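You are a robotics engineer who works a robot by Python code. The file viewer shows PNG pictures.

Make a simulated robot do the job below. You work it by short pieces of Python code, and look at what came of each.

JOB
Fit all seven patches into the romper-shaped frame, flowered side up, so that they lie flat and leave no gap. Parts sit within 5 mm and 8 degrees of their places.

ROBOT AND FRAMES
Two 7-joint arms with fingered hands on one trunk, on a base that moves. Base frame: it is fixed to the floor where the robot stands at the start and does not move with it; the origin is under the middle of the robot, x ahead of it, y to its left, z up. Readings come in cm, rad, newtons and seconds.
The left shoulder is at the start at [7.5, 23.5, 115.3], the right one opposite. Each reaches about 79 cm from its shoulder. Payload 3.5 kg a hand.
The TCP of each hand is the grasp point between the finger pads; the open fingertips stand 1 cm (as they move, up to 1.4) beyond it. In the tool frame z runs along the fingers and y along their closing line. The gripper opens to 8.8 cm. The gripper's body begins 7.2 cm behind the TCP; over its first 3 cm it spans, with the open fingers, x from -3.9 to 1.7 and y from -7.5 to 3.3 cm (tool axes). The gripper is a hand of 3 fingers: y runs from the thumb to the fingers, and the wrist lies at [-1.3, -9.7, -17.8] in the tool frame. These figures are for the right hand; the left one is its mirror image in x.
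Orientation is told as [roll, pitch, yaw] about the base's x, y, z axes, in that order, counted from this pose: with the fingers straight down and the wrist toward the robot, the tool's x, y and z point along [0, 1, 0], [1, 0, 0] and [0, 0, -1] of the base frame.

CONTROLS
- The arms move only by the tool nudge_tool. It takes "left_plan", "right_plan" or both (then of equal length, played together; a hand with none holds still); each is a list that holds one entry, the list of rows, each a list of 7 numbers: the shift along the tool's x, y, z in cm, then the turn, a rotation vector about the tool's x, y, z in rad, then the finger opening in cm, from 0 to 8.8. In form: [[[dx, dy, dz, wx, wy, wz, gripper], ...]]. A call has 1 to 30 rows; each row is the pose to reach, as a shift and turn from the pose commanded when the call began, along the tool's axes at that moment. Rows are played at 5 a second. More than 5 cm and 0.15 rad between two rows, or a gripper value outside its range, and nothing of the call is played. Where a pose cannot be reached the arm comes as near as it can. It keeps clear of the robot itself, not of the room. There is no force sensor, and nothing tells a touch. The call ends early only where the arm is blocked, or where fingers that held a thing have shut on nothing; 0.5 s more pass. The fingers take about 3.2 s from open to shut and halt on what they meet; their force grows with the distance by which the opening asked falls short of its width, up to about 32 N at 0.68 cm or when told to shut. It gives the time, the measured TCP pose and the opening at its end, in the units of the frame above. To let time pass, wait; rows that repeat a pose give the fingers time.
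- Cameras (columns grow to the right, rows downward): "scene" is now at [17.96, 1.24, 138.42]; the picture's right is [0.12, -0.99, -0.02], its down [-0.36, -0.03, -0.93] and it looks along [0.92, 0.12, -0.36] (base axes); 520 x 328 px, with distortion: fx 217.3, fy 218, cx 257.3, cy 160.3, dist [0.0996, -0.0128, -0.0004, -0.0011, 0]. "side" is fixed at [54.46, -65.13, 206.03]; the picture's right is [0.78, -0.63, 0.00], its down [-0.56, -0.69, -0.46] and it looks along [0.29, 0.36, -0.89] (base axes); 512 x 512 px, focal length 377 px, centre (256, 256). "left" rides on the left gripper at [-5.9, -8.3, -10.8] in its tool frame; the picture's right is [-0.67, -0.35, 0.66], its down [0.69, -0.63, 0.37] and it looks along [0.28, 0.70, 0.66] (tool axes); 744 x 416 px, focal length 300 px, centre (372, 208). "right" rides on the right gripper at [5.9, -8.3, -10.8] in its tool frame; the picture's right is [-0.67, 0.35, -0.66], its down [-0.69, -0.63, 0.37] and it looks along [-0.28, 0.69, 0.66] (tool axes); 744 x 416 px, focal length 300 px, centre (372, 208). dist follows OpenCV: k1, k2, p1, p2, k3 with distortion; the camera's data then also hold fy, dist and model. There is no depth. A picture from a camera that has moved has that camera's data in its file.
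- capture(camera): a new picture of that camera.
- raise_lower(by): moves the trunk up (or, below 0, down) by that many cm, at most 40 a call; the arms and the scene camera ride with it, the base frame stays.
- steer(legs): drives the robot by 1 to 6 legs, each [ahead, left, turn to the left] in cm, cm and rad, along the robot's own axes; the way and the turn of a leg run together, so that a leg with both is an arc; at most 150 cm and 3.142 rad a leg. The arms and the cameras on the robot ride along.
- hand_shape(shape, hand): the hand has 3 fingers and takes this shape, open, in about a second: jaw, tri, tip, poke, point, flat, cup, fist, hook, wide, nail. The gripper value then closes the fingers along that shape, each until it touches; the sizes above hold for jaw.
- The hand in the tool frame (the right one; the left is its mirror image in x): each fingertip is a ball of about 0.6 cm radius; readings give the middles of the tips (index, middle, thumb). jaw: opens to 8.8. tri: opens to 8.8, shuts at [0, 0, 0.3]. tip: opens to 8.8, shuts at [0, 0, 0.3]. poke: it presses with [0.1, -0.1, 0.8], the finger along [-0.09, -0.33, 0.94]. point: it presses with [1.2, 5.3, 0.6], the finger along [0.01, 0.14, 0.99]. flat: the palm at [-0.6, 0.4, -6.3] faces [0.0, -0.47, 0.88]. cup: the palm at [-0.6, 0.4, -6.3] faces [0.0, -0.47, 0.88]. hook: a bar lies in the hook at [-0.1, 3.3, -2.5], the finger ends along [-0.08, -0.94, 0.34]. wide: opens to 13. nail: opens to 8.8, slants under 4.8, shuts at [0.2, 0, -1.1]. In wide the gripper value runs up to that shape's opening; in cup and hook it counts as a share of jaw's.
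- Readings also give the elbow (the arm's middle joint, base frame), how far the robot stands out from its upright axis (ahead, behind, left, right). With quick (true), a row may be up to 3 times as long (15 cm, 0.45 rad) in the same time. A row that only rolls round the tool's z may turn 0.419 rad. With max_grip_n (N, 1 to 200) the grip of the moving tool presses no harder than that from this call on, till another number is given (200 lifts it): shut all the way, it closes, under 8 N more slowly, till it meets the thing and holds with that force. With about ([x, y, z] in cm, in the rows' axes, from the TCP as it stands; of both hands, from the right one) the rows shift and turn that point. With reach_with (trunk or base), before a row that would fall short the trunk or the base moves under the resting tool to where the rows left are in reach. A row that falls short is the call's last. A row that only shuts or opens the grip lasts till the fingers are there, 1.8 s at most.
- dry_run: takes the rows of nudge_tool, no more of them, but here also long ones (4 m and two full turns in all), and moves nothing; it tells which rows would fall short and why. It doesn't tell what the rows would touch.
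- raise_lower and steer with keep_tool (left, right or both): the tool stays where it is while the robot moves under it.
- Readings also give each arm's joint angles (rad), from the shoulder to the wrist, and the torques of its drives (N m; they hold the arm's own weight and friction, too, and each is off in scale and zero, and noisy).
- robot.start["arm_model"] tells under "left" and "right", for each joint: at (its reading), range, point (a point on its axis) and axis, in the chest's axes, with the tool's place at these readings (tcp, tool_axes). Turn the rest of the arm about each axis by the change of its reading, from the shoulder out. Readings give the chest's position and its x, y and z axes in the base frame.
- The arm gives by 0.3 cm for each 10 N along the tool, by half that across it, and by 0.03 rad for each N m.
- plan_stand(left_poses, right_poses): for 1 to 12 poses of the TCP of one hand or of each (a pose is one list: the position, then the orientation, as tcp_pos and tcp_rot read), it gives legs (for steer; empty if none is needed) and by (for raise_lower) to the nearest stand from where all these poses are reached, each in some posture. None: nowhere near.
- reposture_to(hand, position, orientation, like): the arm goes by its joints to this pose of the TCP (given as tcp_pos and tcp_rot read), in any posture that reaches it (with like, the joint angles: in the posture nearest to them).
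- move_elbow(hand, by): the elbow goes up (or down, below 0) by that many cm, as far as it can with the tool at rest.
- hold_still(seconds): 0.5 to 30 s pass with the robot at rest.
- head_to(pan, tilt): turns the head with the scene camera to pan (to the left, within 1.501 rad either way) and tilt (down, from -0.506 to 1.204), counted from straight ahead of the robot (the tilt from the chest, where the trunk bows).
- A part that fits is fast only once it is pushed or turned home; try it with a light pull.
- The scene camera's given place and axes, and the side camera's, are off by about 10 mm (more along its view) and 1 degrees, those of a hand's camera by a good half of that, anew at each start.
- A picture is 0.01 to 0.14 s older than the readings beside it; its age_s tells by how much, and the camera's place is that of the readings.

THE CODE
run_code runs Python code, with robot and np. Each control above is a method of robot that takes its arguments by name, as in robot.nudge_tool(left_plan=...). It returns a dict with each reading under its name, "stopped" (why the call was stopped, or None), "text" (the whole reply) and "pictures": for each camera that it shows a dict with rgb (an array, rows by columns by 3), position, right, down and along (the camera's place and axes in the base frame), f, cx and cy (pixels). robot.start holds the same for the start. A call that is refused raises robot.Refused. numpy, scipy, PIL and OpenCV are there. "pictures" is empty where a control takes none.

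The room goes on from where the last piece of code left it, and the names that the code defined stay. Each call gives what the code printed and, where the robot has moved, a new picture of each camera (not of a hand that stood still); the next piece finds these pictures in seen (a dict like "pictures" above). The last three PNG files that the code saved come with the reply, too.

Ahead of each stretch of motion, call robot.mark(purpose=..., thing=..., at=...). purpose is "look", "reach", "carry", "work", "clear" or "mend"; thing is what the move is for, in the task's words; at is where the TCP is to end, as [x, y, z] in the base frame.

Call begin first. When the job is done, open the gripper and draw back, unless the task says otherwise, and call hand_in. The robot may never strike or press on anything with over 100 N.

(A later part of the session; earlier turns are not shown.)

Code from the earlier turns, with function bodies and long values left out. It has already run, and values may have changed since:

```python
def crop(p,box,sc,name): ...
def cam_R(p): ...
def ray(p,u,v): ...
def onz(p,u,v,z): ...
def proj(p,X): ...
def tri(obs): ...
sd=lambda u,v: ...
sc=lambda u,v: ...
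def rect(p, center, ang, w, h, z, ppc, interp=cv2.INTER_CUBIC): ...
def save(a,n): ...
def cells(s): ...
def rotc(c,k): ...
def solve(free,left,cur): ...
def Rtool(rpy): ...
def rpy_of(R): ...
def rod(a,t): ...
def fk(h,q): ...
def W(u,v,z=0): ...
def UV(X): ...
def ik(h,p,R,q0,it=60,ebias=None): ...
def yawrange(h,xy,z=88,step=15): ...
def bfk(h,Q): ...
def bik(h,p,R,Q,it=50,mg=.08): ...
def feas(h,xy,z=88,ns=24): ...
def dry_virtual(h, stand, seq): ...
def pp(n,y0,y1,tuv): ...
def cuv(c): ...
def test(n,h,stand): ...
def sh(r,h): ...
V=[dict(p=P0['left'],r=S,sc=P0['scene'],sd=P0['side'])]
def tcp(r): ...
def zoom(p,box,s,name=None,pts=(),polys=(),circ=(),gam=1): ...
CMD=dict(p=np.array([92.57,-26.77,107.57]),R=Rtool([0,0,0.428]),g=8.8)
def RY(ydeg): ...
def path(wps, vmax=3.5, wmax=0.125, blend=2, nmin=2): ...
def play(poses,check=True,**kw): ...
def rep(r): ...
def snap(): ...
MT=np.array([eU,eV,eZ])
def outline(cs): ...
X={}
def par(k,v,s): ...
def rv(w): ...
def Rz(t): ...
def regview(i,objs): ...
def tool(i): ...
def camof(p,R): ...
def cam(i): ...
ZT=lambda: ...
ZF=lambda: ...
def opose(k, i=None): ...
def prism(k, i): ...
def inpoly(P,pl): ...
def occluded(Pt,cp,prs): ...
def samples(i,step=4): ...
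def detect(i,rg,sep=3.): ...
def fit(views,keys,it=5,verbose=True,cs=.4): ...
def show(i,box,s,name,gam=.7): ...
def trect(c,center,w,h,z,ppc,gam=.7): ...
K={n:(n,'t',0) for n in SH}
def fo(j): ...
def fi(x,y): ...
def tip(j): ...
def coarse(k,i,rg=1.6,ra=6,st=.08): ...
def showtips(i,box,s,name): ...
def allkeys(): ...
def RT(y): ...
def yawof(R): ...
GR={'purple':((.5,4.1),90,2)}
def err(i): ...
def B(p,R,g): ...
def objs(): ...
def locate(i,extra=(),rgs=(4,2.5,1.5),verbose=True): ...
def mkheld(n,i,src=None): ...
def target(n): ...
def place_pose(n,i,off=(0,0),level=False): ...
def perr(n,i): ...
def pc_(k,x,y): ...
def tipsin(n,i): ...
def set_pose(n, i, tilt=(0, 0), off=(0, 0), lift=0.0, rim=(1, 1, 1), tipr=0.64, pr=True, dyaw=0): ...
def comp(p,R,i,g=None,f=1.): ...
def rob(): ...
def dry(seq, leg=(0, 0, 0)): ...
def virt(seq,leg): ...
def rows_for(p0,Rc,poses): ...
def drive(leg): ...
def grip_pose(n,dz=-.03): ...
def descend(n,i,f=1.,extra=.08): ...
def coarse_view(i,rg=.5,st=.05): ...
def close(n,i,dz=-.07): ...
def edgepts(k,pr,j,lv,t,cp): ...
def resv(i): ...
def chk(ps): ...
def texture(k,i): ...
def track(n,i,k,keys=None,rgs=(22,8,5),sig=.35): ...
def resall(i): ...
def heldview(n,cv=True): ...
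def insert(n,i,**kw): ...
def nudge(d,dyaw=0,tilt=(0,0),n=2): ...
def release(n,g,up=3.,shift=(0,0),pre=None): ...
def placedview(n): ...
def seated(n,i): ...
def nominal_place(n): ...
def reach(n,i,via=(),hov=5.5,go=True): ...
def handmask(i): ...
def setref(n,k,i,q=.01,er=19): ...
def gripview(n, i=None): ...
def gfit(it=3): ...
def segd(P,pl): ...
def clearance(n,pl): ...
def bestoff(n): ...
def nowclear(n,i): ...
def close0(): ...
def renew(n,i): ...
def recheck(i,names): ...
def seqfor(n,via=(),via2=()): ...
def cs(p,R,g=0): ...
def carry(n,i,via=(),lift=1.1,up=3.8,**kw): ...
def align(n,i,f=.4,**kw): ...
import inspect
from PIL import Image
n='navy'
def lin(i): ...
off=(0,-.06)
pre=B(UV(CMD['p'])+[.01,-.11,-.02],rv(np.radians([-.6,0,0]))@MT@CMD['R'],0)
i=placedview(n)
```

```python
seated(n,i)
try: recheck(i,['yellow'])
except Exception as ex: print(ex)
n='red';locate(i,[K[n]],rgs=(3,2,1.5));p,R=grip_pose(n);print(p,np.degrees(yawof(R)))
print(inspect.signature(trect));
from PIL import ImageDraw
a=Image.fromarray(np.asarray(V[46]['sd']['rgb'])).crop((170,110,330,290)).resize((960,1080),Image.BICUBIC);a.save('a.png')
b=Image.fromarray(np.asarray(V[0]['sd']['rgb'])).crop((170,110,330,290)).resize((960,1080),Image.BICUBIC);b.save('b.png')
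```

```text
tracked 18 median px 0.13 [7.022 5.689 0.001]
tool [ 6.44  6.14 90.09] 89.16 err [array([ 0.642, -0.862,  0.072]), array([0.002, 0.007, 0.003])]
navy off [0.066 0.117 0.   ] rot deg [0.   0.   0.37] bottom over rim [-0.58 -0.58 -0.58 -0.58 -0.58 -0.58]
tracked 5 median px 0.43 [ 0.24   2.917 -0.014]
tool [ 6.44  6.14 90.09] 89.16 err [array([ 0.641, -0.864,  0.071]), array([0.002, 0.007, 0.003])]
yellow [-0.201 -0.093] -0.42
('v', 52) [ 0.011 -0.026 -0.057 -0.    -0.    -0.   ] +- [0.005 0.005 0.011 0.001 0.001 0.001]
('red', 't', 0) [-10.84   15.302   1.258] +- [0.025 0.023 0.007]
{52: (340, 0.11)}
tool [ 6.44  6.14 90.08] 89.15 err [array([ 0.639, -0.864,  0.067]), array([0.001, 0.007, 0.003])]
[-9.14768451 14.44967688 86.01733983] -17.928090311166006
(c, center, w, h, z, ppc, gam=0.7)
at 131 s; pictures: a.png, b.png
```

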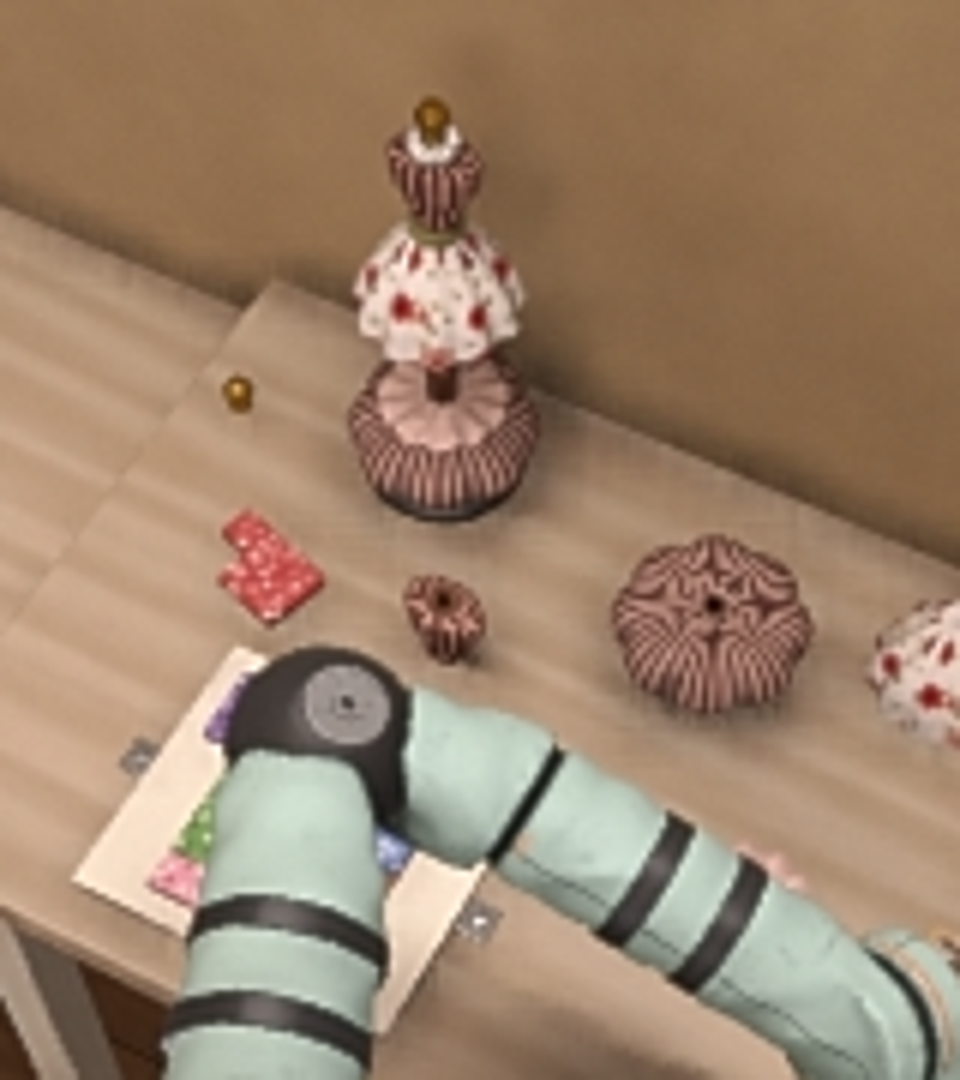

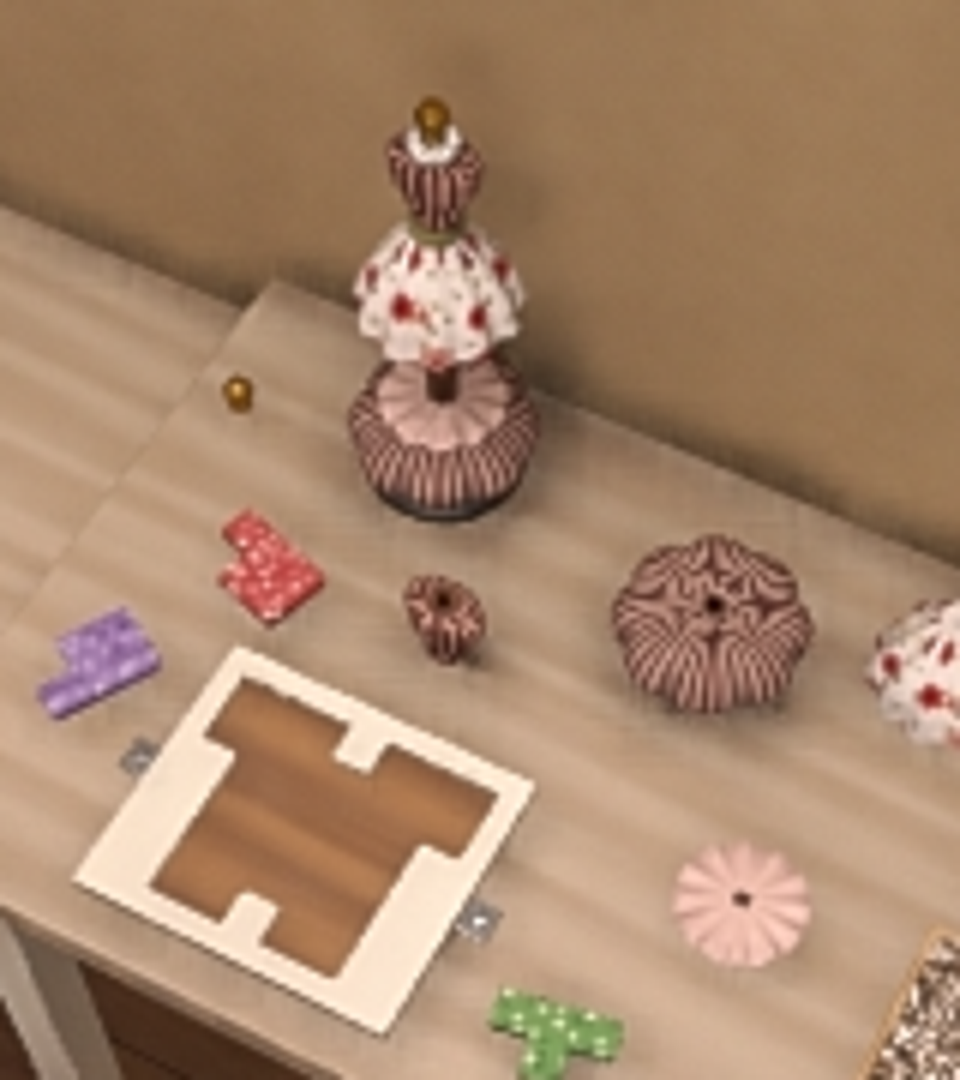

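```python
sd=V[0]['sd']
def sdp(x,y,z):
    x=170+(x+.5)/6-.5;y=110+(y+.5)/6-.5
    d=np.array(sd['along'])+np.array(sd['right'])*(x-sd['cx'])/sd['f']+np.array(sd['down'])*(y-sd['cy'])/sd['f'];o=np.array(sd['position'])
    return UV(o+d*(z-o[2])/d[2])
dd=np.r_[X[K['red']][:2],86]-sdp(268,568,86);print(dd)
for nm,a in dict(corner=(240,648,86),vase_base=(450,648,85),vase_top=(443,598,91),dollbase=(445,455,85),dollcush=(445,430,89),dollcushL=(350,430,89),skirt=(440,305,104),skirtL=(355,305,104),top=(432,115,121)).items():print(nm,(sdp(*a)+dd).round(1))
via=[(np.array([-3.5,7.5,91.8]),RT(np.radians(35)))]
g=6.45;ps=path([comp(a,b,i,g=g) for a,b in via]+[comp(p+[0,0,5.5],R,i,g=g)],vmax=3.5,blend=3)
for a,b,_ in ps:
    t=UV(a)+err(i)[0];Rr=MT@b;print(t.round(1),round(np.degrees(yawof(Rr))),(t+Rr@[0,6.2,0]).round(1),(t+Rr@[-5.9,-8.3,-10.8]).round(1))
```

```text
[ 1.46231385 -0.66044642  0.        ]
corner [-9.3  9.2 86. ]
vase_base [ 2.1 16.  85. ]
vase_top [ 2.  15.6 91. ]
dollbase [-5.5 29.3 85. ]
dollcush [-4.9 28.4 89. ]
dollcushL [-10.4  25.5  89. ]
skirt [ -3.4  25.9 104. ]
skirtL [ -7.8  23.6 104. ]
top [ -2.1  23.8 121. ]
[ 5.9  6.2 90.2] 86 [-0.3  6.7 90.2] [ 14.6  11.5 101. ]
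[ 4.8  6.4 90.4] 80 [-1.3  7.4 90.4] [ 14.   10.7 101.2]
[ 3.5  6.5 90.6] 73 [-2.4  8.3 90.6] [ 13.2   9.8 101.4]
[ 2.3  6.7 90.8] 66 [-3.4  9.2 90.8] [ 12.2   8.8 101.6]
[ 1.   6.9 91. ] 59 [-4.3 10.  91. ] [ 11.1   7.7 101.9]
[-0.2  7.1 91.2] 53 [-5.2 10.8 91.2] [  9.9   6.7 102.1]
[-1.5  7.2 91.5] 46 [-5.9 11.6 91.4] [  8.5   5.7 102.3]
[-2.7  7.4 91.7] 39 [-6.6 12.3 91.6] [  7.    4.7 102.5]
[-3.8  7.9 91.8] 32 [-7.  13.2 91.7] [  5.6   4.  102.6]
[-4.5  8.8 91.7] 25 [-7.2 14.4 91.7] [  4.3   3.8 102.6]
[-5.3  9.7 91.7] 18 [-7.2 15.6 91.7] [  2.9   3.7 102.6]
[-6.  10.6 91.7] 11 [-7.2 16.7 91.7] [  1.4   3.6 102.5]
[-6.7 11.5 91.6] 5 [-7.2 17.7 91.6] [ -0.3   3.7 102.5]
[-7.5 12.4 91.6] -2 [-7.2 18.6 91.6] [ -2.    3.9 102.5]
[-8.2 13.3 91.6] -9 [-7.2 19.4 91.6] [ -3.8   4.2 102.4]
[-8.8 14.  91.5] -15 [-7.2 20.  91.5] [ -5.3   4.5 102.4]
[-9.1 14.4 91.5] -18 [-7.2 20.3 91.5] [ -6.2   4.7 102.4]
at 131 s; pictures: none, as the robot has not moved
```

```python
i=reach(n,i,via=via,hov=4.5)
print(X[K[n]],grip_pose(n)[0])
show(i,np.array([300,170,540,400]),4,'a.png')
```

```text
17 15 whole: ok
t 135.2 uvz [-9.34 14.44 90.52] cmd [-9.79 15.31 90.45] rp [-0.003 -0.006] yaw -17.88 cmd -18.1 w 6.7 [[-0.55, 3.76, 0.26], [0.79, 3.81, 0.33], [0.03, -3.86, 0.29]]
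  q [1.297, 1.319, -1.48, 0.819, 2.642, -0.932, -0.611] tau [8.75, 9.32, 4.63, -1.57, 0.16, 0.34, 0.0] elbow [ -3.2 -20.8 115. ] chest [63.82, -65.21, 114.52] {"left joints allow a turn about the tool's z of": [0.175, -0.524]}
view 53
('v', 53) [-0.099  0.023 -0.026 -0.     0.    -0.001] +- [0.012 0.008 0.024 0.001 0.001 0.   ]
('red', 't', 0) [-11.003  15.259   1.263] +- [0.016 0.013 0.005]
{53: (253, 0.1)}
tool [-9.44 14.38 90.5 ] -17.89 err [array([ 0.348, -0.929,  0.05 ]), array([0.006, 0.004, 0.004])]
[-11.00331314  15.25936663   1.26329117] [-9.30690323 14.41634977 86.01733983]
at 135 s; pictures: scene, left, side, a.png
```

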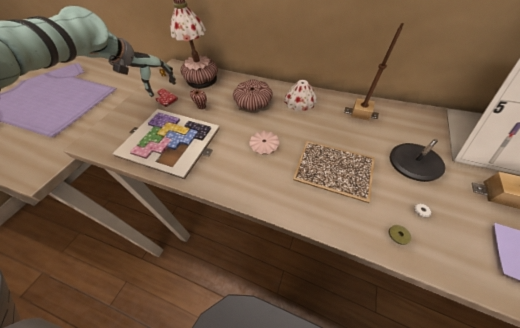

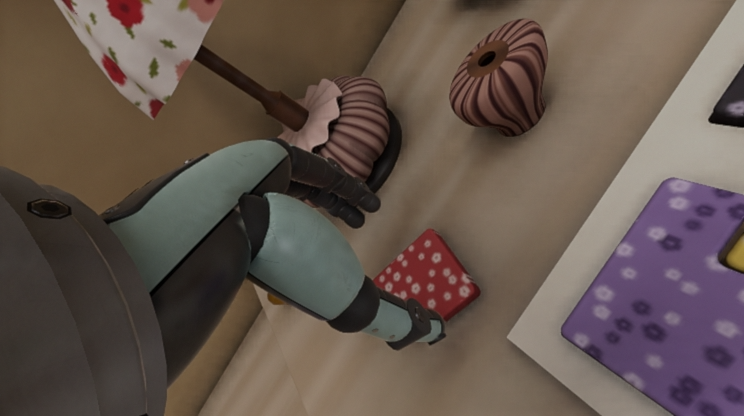

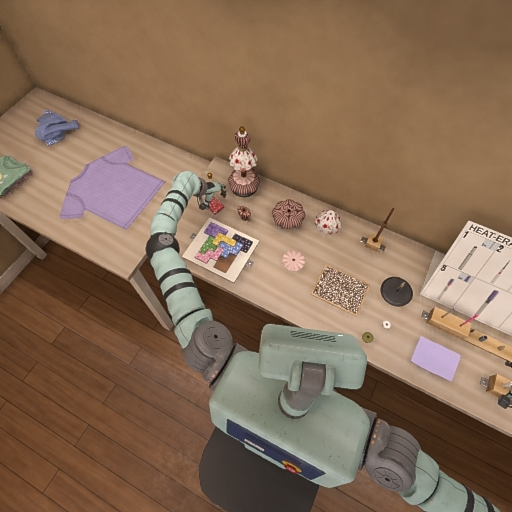

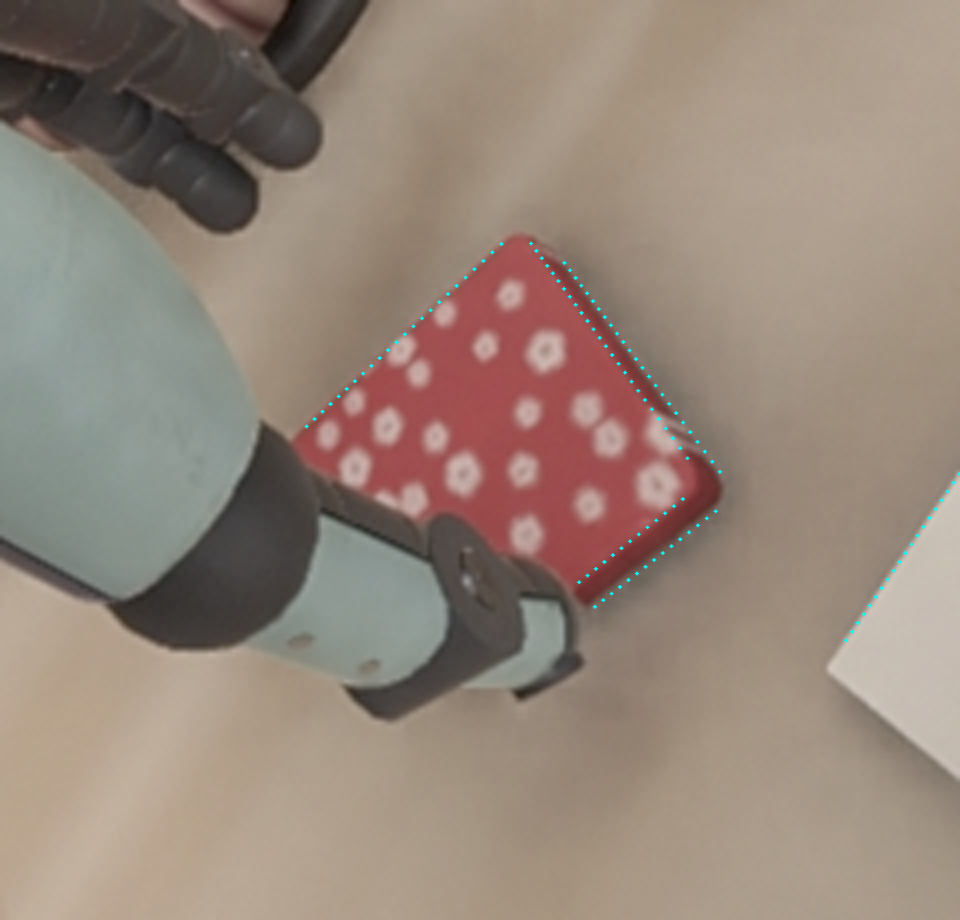

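```python
GR['red']=((4.5,.2),-90,2)
p,R=grip_pose(n);e=np.array([.45,-.9,.03]);w=np.array([.005,.004,.003])
robot.mark(purpose='reach',thing='red patch',at=[float(x) for x in W(*p)])
play(path([B(p+[0,0,2.2]-e,rv(-w)@R,6.45),B(p-e,rv(-w)@R,6.45)],vmax=1.8,blend=1));snap();i=len(V)-1;regview(i,objs())
coarse_view(i,.4);locate(i,rgs=(2.5,2,1.5));print(grip_pose(n)[0],X[('v',i)].round(3));tipsin(n,i)
show(i,np.array([300,170,520,390]),4,'a.png')
```

```text
t 136.4 uvz [-9.65 14.68 85.99] cmd [-10.05  15.41  85.99] rp [0.002 0.004] yaw -17.88 cmd -17.79 w 6.7 [[-0.55, 3.76, 0.26], [0.79, 3.81, 0.33], [0.03, -3.86, 0.29]]
  q [1.119, 1.203, -1.19, 0.688, 2.478, -0.976, -0.63] tau [8.91, 10.27, 3.97, -0.68, 0.22, 0.36, -0.04] elbow [ -2.7 -20.  110.9] chest [63.8, -65.23, 114.57] {"left joints allow a turn about the tool's z of": [0.175, -0.349]}
view 54
('v', 54) [-0.064 -0.106  0.058 -0.     0.    -0.   ] +- [0.006 0.004 0.011 0.001 0.001 0.001]
{54: (240, 0.15)}
tool [-9.7  14.54 86.  ] -17.9 err [array([ 0.349, -0.867,  0.015]), array([ 0.002,  0.008, -0.002])]
[-9.60426783 14.51078648 86.01733983] [-0.064 -0.106  0.058 -0.     0.    -0.   ]
tips in piece frame [[3.73, -0.46, -0.32], [3.78, 0.88, -0.39], [-3.89, 0.16, -0.32]]
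at 136 s; pictures: scene, left, side, a.png
```

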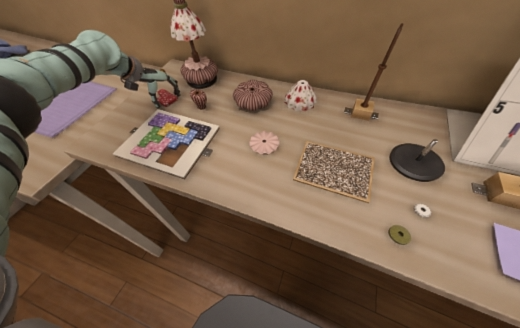

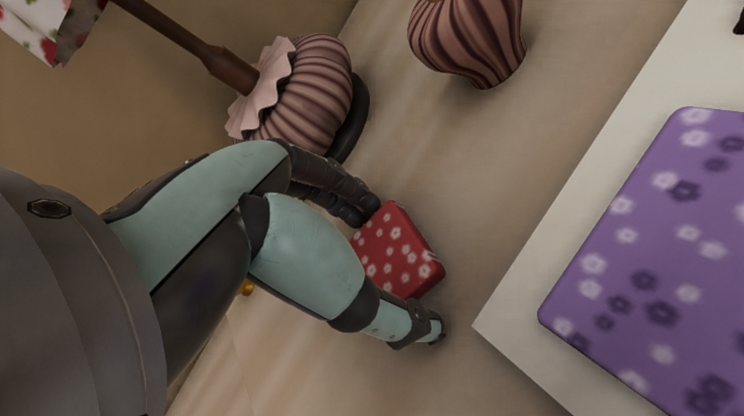

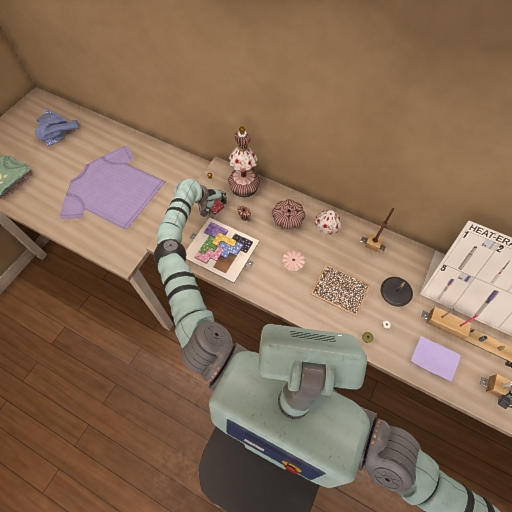

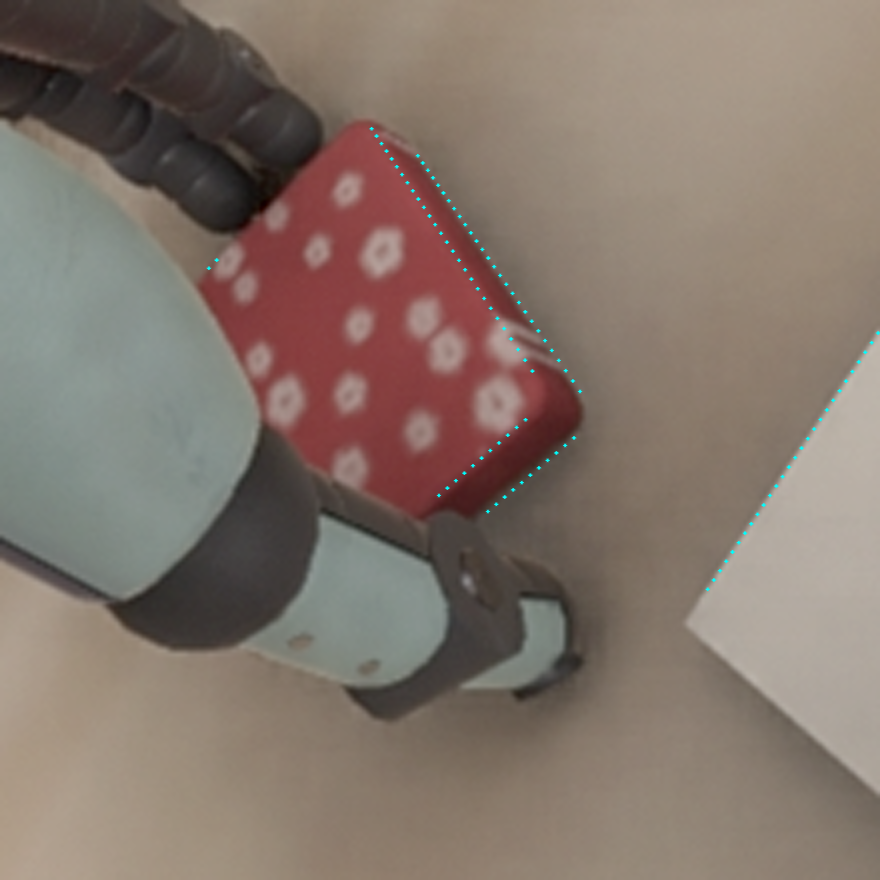

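```python
a=CMD['p']+MT.T@np.array([.13,-.1,0]);b=CMD['R']
play([(a,b,5.8),(a,b,0),(a,b,0)],max_grip_n=6);snap()
i=gripview(n)
show(i,np.array([300,170,520,390]),4,'a.png')
```

```text
t 138.1 uvz [-9.43 14.4  86.03] cmd [-9.92 15.31 85.99] rp [0.002 0.004] yaw -17.88 cmd -17.79 w 4.67 [[-0.5, 2.6, 0.37], [0.93, 2.58, 0.33], [-0.08, -3.3, 0.29]]
  q [1.115, 1.216, -1.196, 0.717, 2.47, -0.96, -0.618] tau [8.5, 10.66, 4.48, -0.85, 0.25, 0.28, -0.05] elbow [ -2.1 -20.  111.3] chest [63.81, -65.22, 114.56] {"left joints allow a turn about the tool's z of": [0.175, -0.349]}
view 55
tool [-9.49 14.45 85.96] -17.87 err [array([ 0.439, -0.862, -0.025]), array([ 0.002,  0.008, -0.001])]
coarse ('red', 'h', 55) 11.9 [-0.09 -0.3   0.  ] 0
('v', 55) [-0.06   0.002 -0.076 -0.     0.     0.   ] +- [0.005 0.004 0.012 0.001 0.001 0.001]
('red', 'h', 55) [ 1.67  -0.135 -0.074  0.003 -0.001  1.583] +- [0.011 0.023 0.025 0.004 0.004 0.005]
{55: (280, 0.1)}
tool [-9.49 14.45 85.96] -17.86 err [array([ 0.437, -0.861, -0.029]), array([ 0.002,  0.008, -0.001])]
red 24 features
red off [-16.338  19.516  -0.455] rot deg [ 0.09  0.09 73.1 ] bottom over rim [-1.04 -1.04 -1.03 -1.03 -1.03 -1.03]
tips in piece frame [[2.97, -0.64, -0.46], [2.96, 0.79, -0.41], [-2.93, -0.15, -0.35]]
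at 138 s; pictures: scene, left, side, a.png
```

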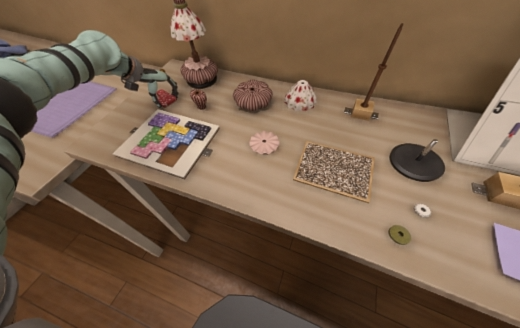

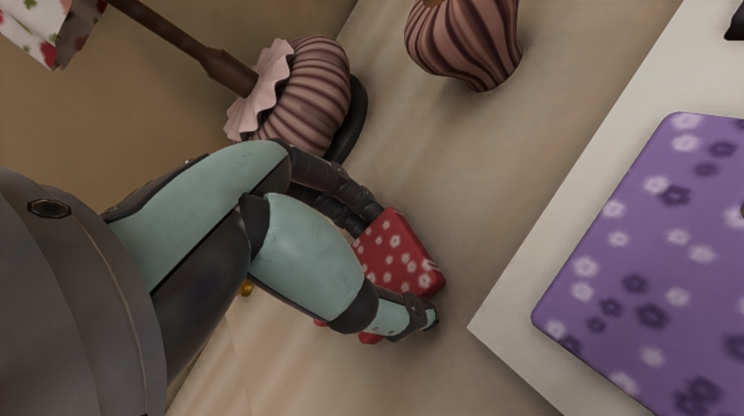

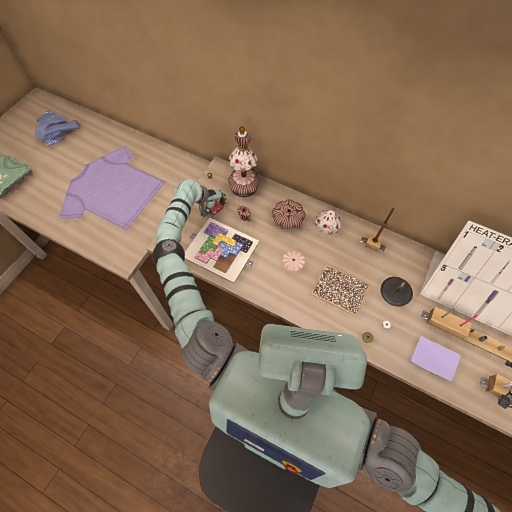

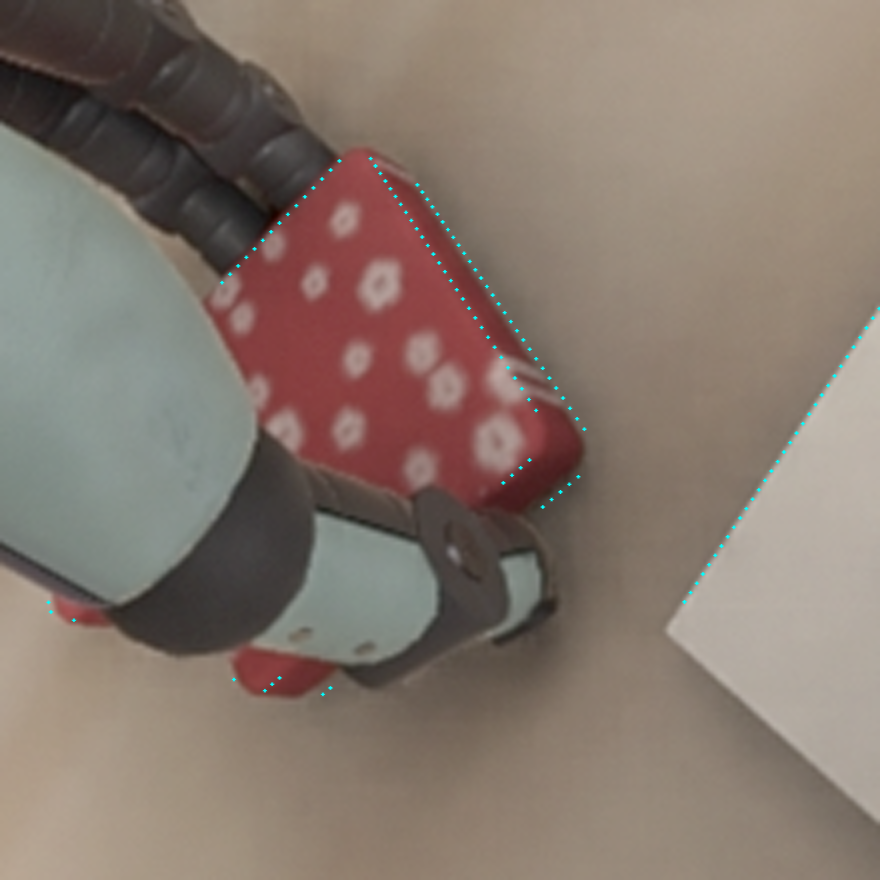

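```python
gfit();off,dy=bestoff(n)
i=carry(n,i,lift=1.3,rim=(1,1,1),tilt=(-1,0),off=off,dyaw=dy)
nowclear(n,i)
show(i,np.array([280,130,540,410]),4,'a.png',gam=.6)
```

```text
purple [-0.06  0.11] -0.02
green [-0.108  0.008] -0.29
yellow [-0.198 -0.093] -0.41
navy [0.065 0.114] 0.22
blue [-0.108 -0.096] -0.3
pink [-0.061  0.071] -0.08
best ((np.float64(0.0), np.float64(-0.02)), -0.3, {'frame': np.float64(0.11), 'blue': np.float64(0.11), 'pink': np.float64(0.25)})
tip clearance [1.3  1.3  1.35] bottom over floor [1.92 1.92 1.78 1.78 1.83 1.83]
14 ok
t 141.3 uvz [ 5.42 -6.52 88.04] cmd [ 4.76 -5.5  88.32] rp [-0.016  0.005] yaw -91.39 cmd -91.4 w 4.67 [[-0.49, 2.56, 0.28], [0.93, 2.58, 0.33], [0.02, -3.42, 0.29]]
  q [0.803, 1.653, -1.011, 1.698, 2.73, -1.344, -1.258] tau [5.8, 12.34, 6.26, -0.33, 0.31, 0.16, -0.03] elbow [ -7.6 -31.3 116.8] chest [63.76, -65.27, 114.4] {"left joints allow a turn about the tool's z of": [3.316, -0.873]}
view 56
tracked 23 median px 0.14 [ 1.713 -0.143  0.02   0.013 -0.012  1.58 ]
tool [ 5.29 -6.42 88.16] -91.28 err [array([ 0.534, -0.921, -0.158]), array([-0.001,  0.005,  0.002])]
('v', 56) [-0.121  0.091  0.087 -0.001  0.     0.   ] +- [0.01  0.005 0.014 0.001 0.001 0.001]
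('red', 'h', 56) [ 1.697 -0.163  0.016  0.015 -0.024  1.58 ] +- [0.016 0.028 0.036 0.006 0.006 0.003]
{56: (364, 0.2)}
tool [ 5.3  -6.42 88.15] -91.27 err [array([ 0.54 , -0.921, -0.165]), array([-0.001,  0.005,  0.002])]
red off [-0.046 -0.038  1.603] rot deg [-2.36 -0.45 -0.48] bottom over rim [1.14 1.18 0.86 0.84 0.95 0.93]
tips in piece frame [[2.96, -0.64, -0.36], [2.99, 0.78, -0.37], [-3.02, -0.08, -0.27]]
clearance {'frame': np.float64(0.04), 'blue': np.float64(0.16), 'pink': np.float64(0.21)}
at 141 s; pictures: scene, left, side, a.png
```

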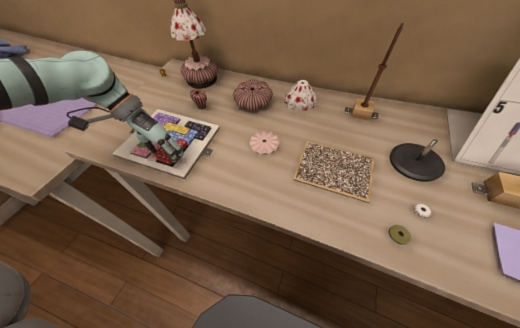

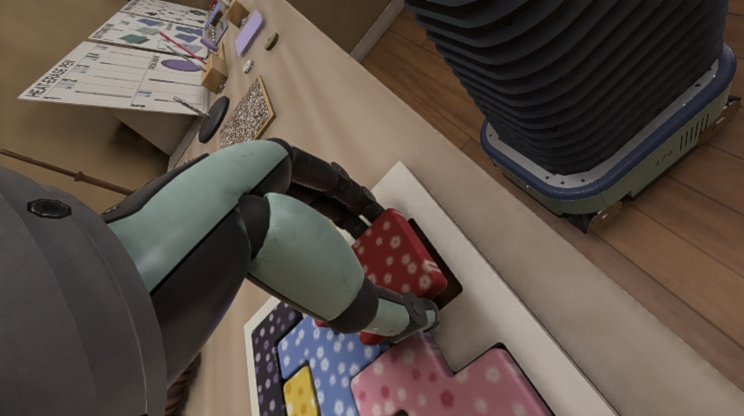

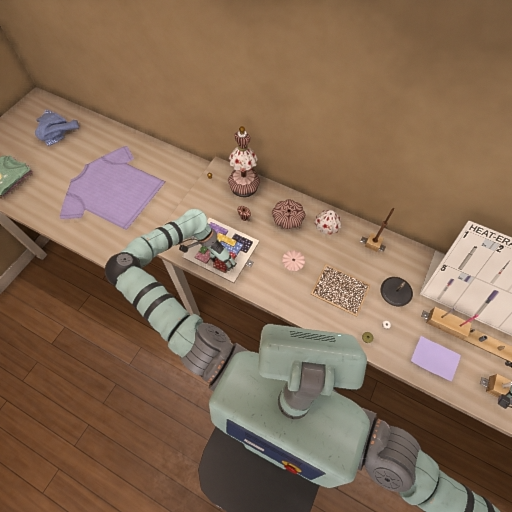

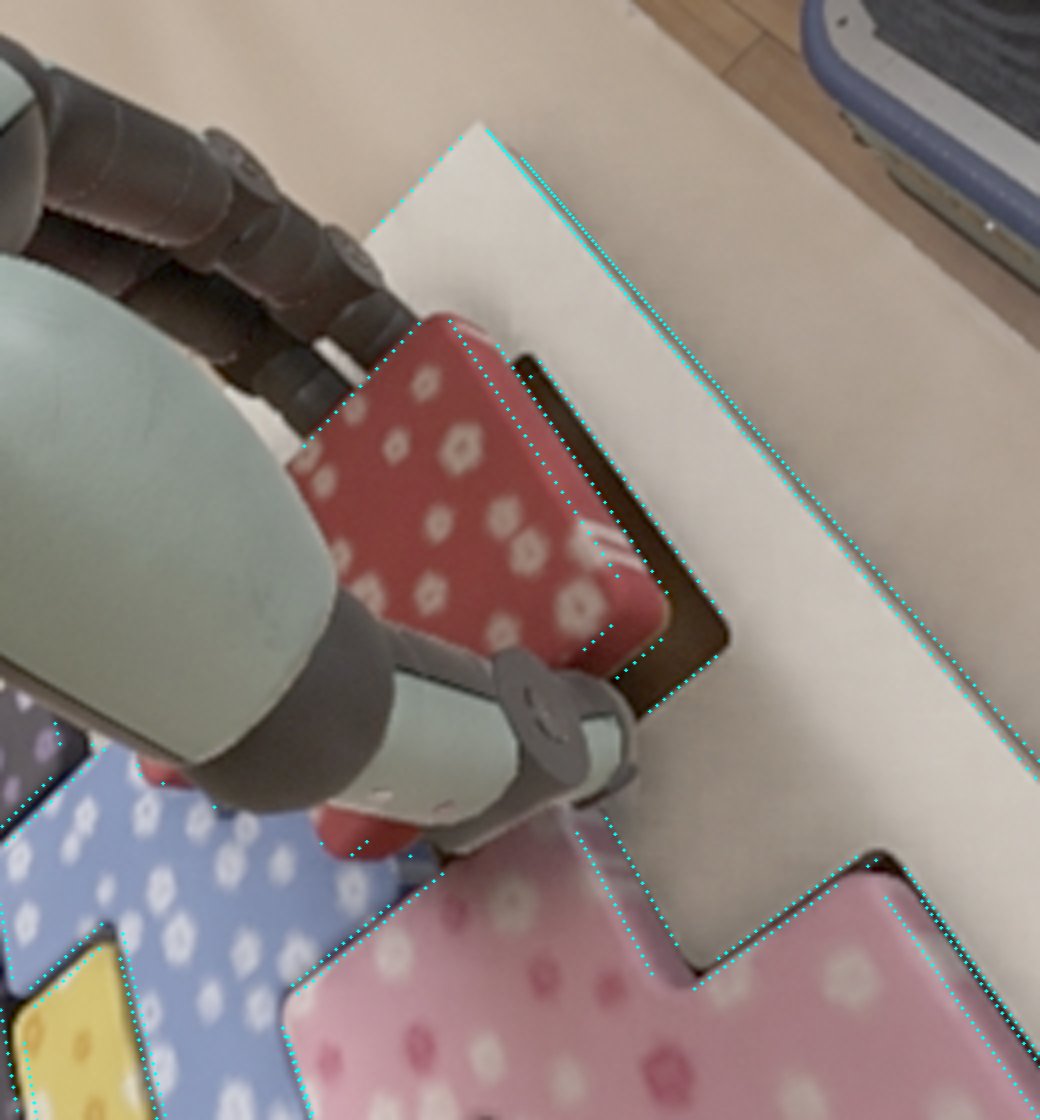

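```python
off=(0,-.01);dy=-.15
i=align(n,i,f=.6,rim=(1,1,1),lift=.6,tilt=(-1.8,-.2),off=off,dyaw=dy)
show(i,np.array([300,180,480,380]),5,'a.png',gam=.6)
```

```text
tip clearance [0.64 0.6  0.69] bottom over floor [1.19 1.21 0.97 0.96 1.04 1.03]
t 142.0 uvz [ 5.36 -6.35 87.74] cmd [ 4.81 -5.47 87.79] rp [-0.008  0.01 ] yaw -91.27 cmd -91.07 w 4.67 [[-0.49, 2.56, 0.28], [0.93, 2.58, 0.33], [0.02, -3.42, 0.29]]
  q [0.798, 1.646, -1.011, 1.698, 2.716, -1.328, -1.267] tau [5.06, 12.3, 6.08, -0.14, 0.25, 0.14, -0.06] elbow [ -8.2 -31.1 116.8] chest [63.75, -65.28, 114.4] {"left joints allow a turn about the tool's z of": [3.316, -0.873]}
view 57
tracked 23 median px 0.12 [ 1.714 -0.138  0.024  0.014 -0.012  1.58 ]
tool [ 5.36 -6.31 87.77] -91.26 err [array([ 0.553, -0.838, -0.019]), array([-0.004,  0.004, -0.003])]
('v', 57) [-0.035 -0.019 -0.001 -0.001  0.     0.   ] +- [0.009 0.004 0.013 0.001 0.001 0.001]
('red', 'h', 57) [ 1.697 -0.159  0.011  0.014 -0.02   1.579] +- [0.017 0.029 0.04  0.006 0.007 0.003]
{57: (380, 0.19)}
tool [ 5.36 -6.31 87.77] -91.24 err [array([ 0.558, -0.838, -0.026]), array([-0.003,  0.003, -0.003])]
red off [0.02  0.076 1.236] rot deg [-1.74 -0.26 -0.49] bottom over rim [0.74 0.77 0.54 0.52 0.6  0.59]
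tips in piece frame [[2.96, -0.64, -0.35], [2.99, 0.78, -0.37], [-3.02, -0.08, -0.27]]
clearance {'frame': np.float64(0.08), 'blue': np.float64(0.03), 'pink': np.float64(0.27)}
at 142 s; pictures: scene, left, side, a.png
```

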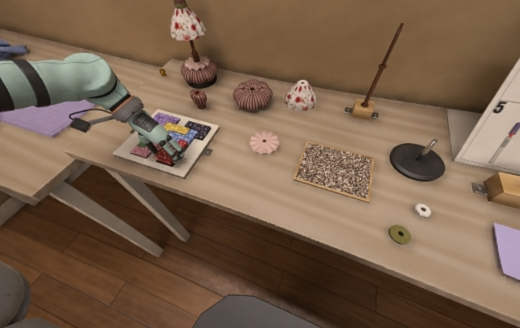

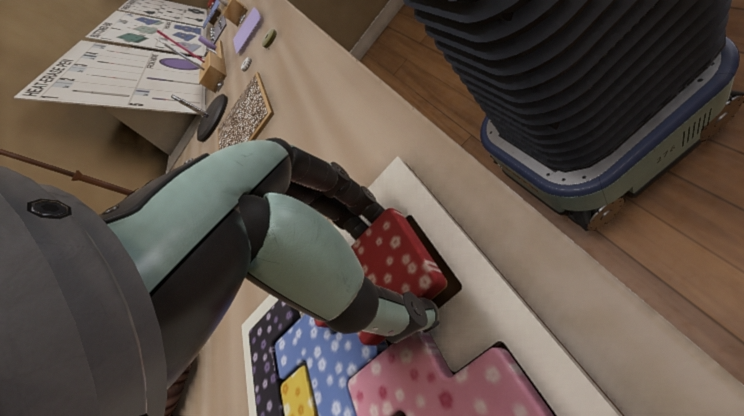

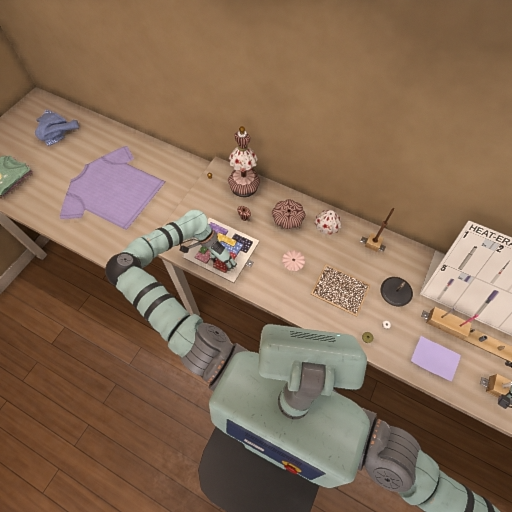

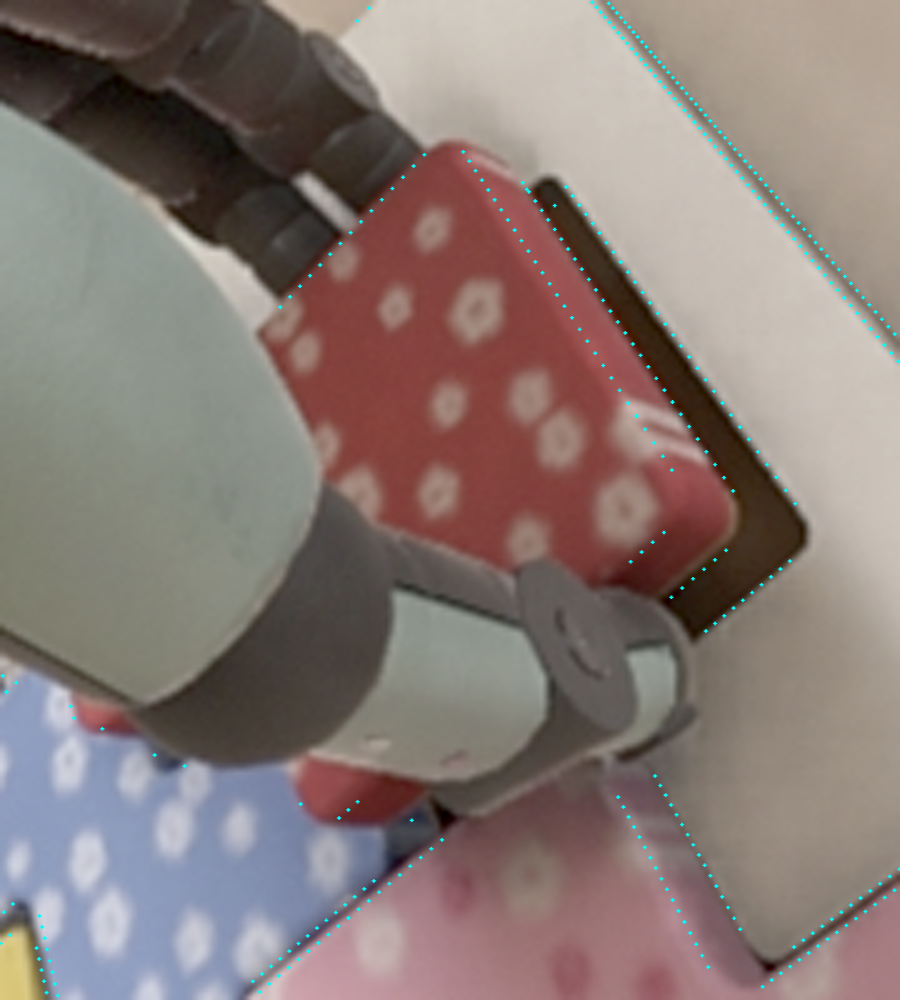

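```python
i=insert(n,i,rim=(1,1,1),tilt=(-1.8,-.3),off=(-.01,-.05),dyaw=-.15,lift=-.02);nowclear(n,i)
print([round(tip(j)(i)[2]-X['fz'][0],2) for j in range(3)])
show(i,np.array([300,180,480,380]),5,'a.png',gam=.6)
```

```text
tip clearance [ 0.02 -0.02  0.06] bottom over floor [0.56 0.59 0.35 0.34 0.42 0.4 ]
t 142.8 uvz [ 5.37 -6.5  87.16] cmd [ 4.78 -5.57 87.03] rp [-0.001  0.012] yaw -90.81 cmd -90.73 w 4.72 [[-0.49, 2.56, 0.28], [0.93, 2.44, 0.34], [0.02, -3.42, 0.29]]
  q [0.778, 1.648, -1.011, 1.707, 2.7, -1.293, -1.285] tau [4.55, 10.78, 5.4, -0.66, 0.21, -0.04, -0.06] elbow [ -7.6 -31.3 116.5] chest [63.74, -65.31, 114.41] {"left joints allow a turn about the tool's z of": [3.316, -0.873]}
view 58
tracked 23 median px 0.17 [ 1.705 -0.165 -0.001  0.014 -0.005  1.58 ]
tool [ 5.39 -6.52 87.14] -90.71 err [array([ 0.611, -0.956,  0.109]), array([0.005, 0.007, 0.   ])]
('v', 58) [ 0.005  0.042 -0.036 -0.001 -0.     0.001] +- [0.009 0.004 0.012 0.001 0.001 0.   ]
('red', 'h', 58) [ 1.712 -0.151  0.014  0.016 -0.005  1.579] +- [0.021 0.034 0.045 0.007 0.006 0.003]
{58: (391, 0.13)}
tool [ 5.4  -6.52 87.13] -90.7 err [array([ 0.618, -0.955,  0.1  ]), array([0.005, 0.007, 0.001])]
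red off [ 0.047 -0.126  0.61 ] rot deg [-0.42 -0.26  0.05] bottom over rim [ 0.04  0.06  0.01 -0.    0.02  0.01]
tips in piece frame [[2.95, -0.66, -0.32], [2.84, 0.76, -0.37], [-3.03, -0.1, -0.23]]
clearance {'frame': np.float64(0.0), 'blue': np.float64(0.21), 'pink': np.float64(0.3)}
[np.float64(0.79), np.float64(0.73), np.float64(0.85)]
at 143 s; pictures: scene, left, side, a.png
```

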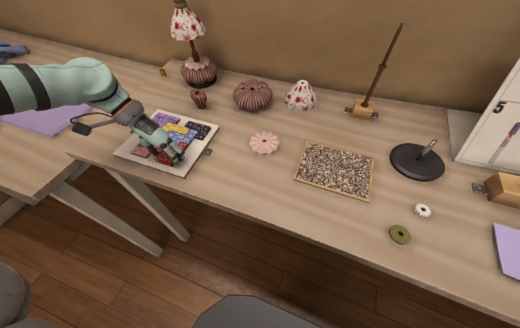

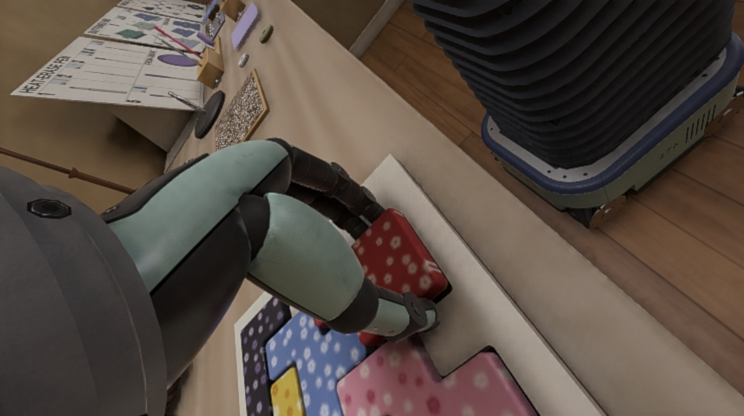

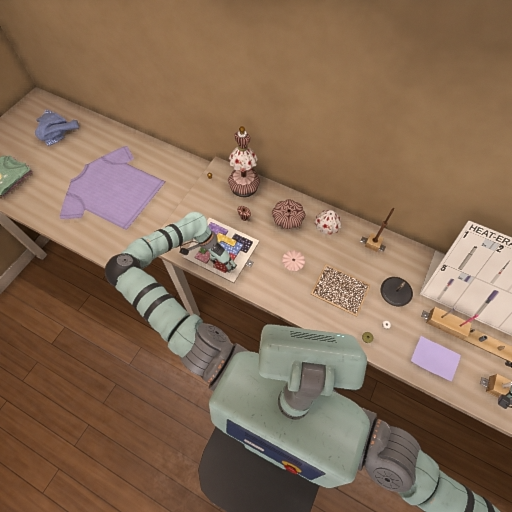

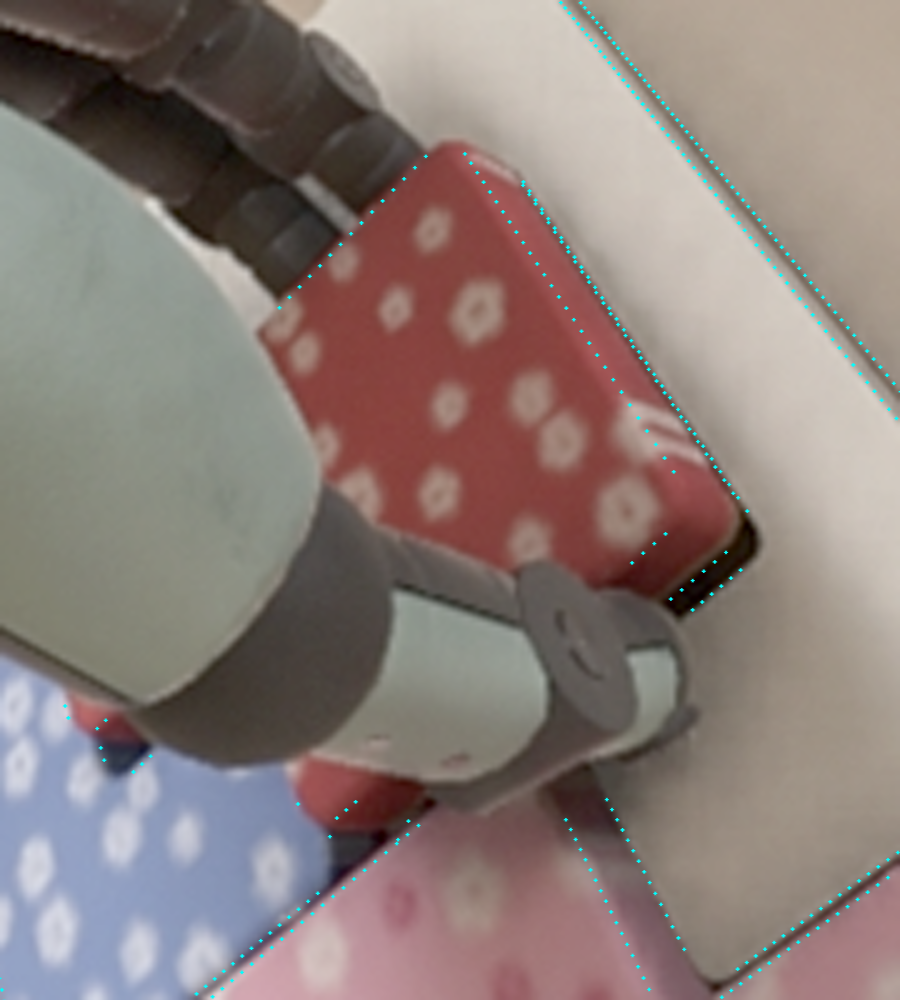

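```python
nudge([-.1,.14,-.02]);i=heldview(n);nowclear(n,i)
print([round(tip(j)(i)[2]-X['fz'][0],2) for j in range(3)])
show(i,np.array([300,180,480,380]),5,'a.png',gam=.6)
```

```text
t 143.4 uvz [ 5.42 -6.41 86.92] cmd [ 4.68 -5.43 87.01] rp [-0.001  0.01 ] yaw -90.87 cmd -90.73 w 4.65 [[-0.49, 2.56, 0.28], [0.88, 2.57, 0.34], [0.02, -3.42, 0.29]]
  q [0.78, 1.641, -1.009, 1.696, 2.704, -1.302, -1.286] tau [5.07, 11.08, 5.24, -1.35, -0.04, 0.09, -0.09] elbow [ -7.8 -31.3 116.4] chest [63.77, -65.42, 114.44] {"left joints allow a turn about the tool's z of": [3.316, -0.873]}
view 59
tracked 23 median px 0.13 [ 1.703 -0.153  0.003  0.015 -0.004  1.577]
tool [ 5.32 -6.42 87.12] -90.75 err [array([ 0.642, -0.996,  0.11 ]), array([ 0.005,  0.004, -0.   ])]
('v', 59) [-0.061  0.003  0.085 -0.001 -0.     0.001] +- [0.01  0.004 0.013 0.001 0.001 0.   ]
('red', 'h', 59) [ 1.72  -0.123  0.037  0.02  -0.003  1.576] +- [0.027 0.044 0.057 0.007 0.006 0.003]
{59: (375, 0.11)}
tool [ 5.33 -6.42 87.11] -90.73 err [array([ 0.649, -0.996,  0.102]), array([ 0.006,  0.004, -0.   ])]
red off [ 0.007 -0.02   0.57 ] rot deg [-0.29 -0.62 -0.19] bottom over rim [-0.02  0.03 -0.01 -0.03 -0.02 -0.05]
tips in piece frame [[2.93, -0.66, -0.3], [2.94, 0.71, -0.36], [-3.05, -0.12, -0.19]]
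clearance {'frame': np.float64(0.1), 'blue': np.float64(0.11), 'pink': np.float64(0.27)}
[np.float64(0.78), np.float64(0.71), np.float64(0.82)]
at 143 s; pictures: scene, side, a.png
```

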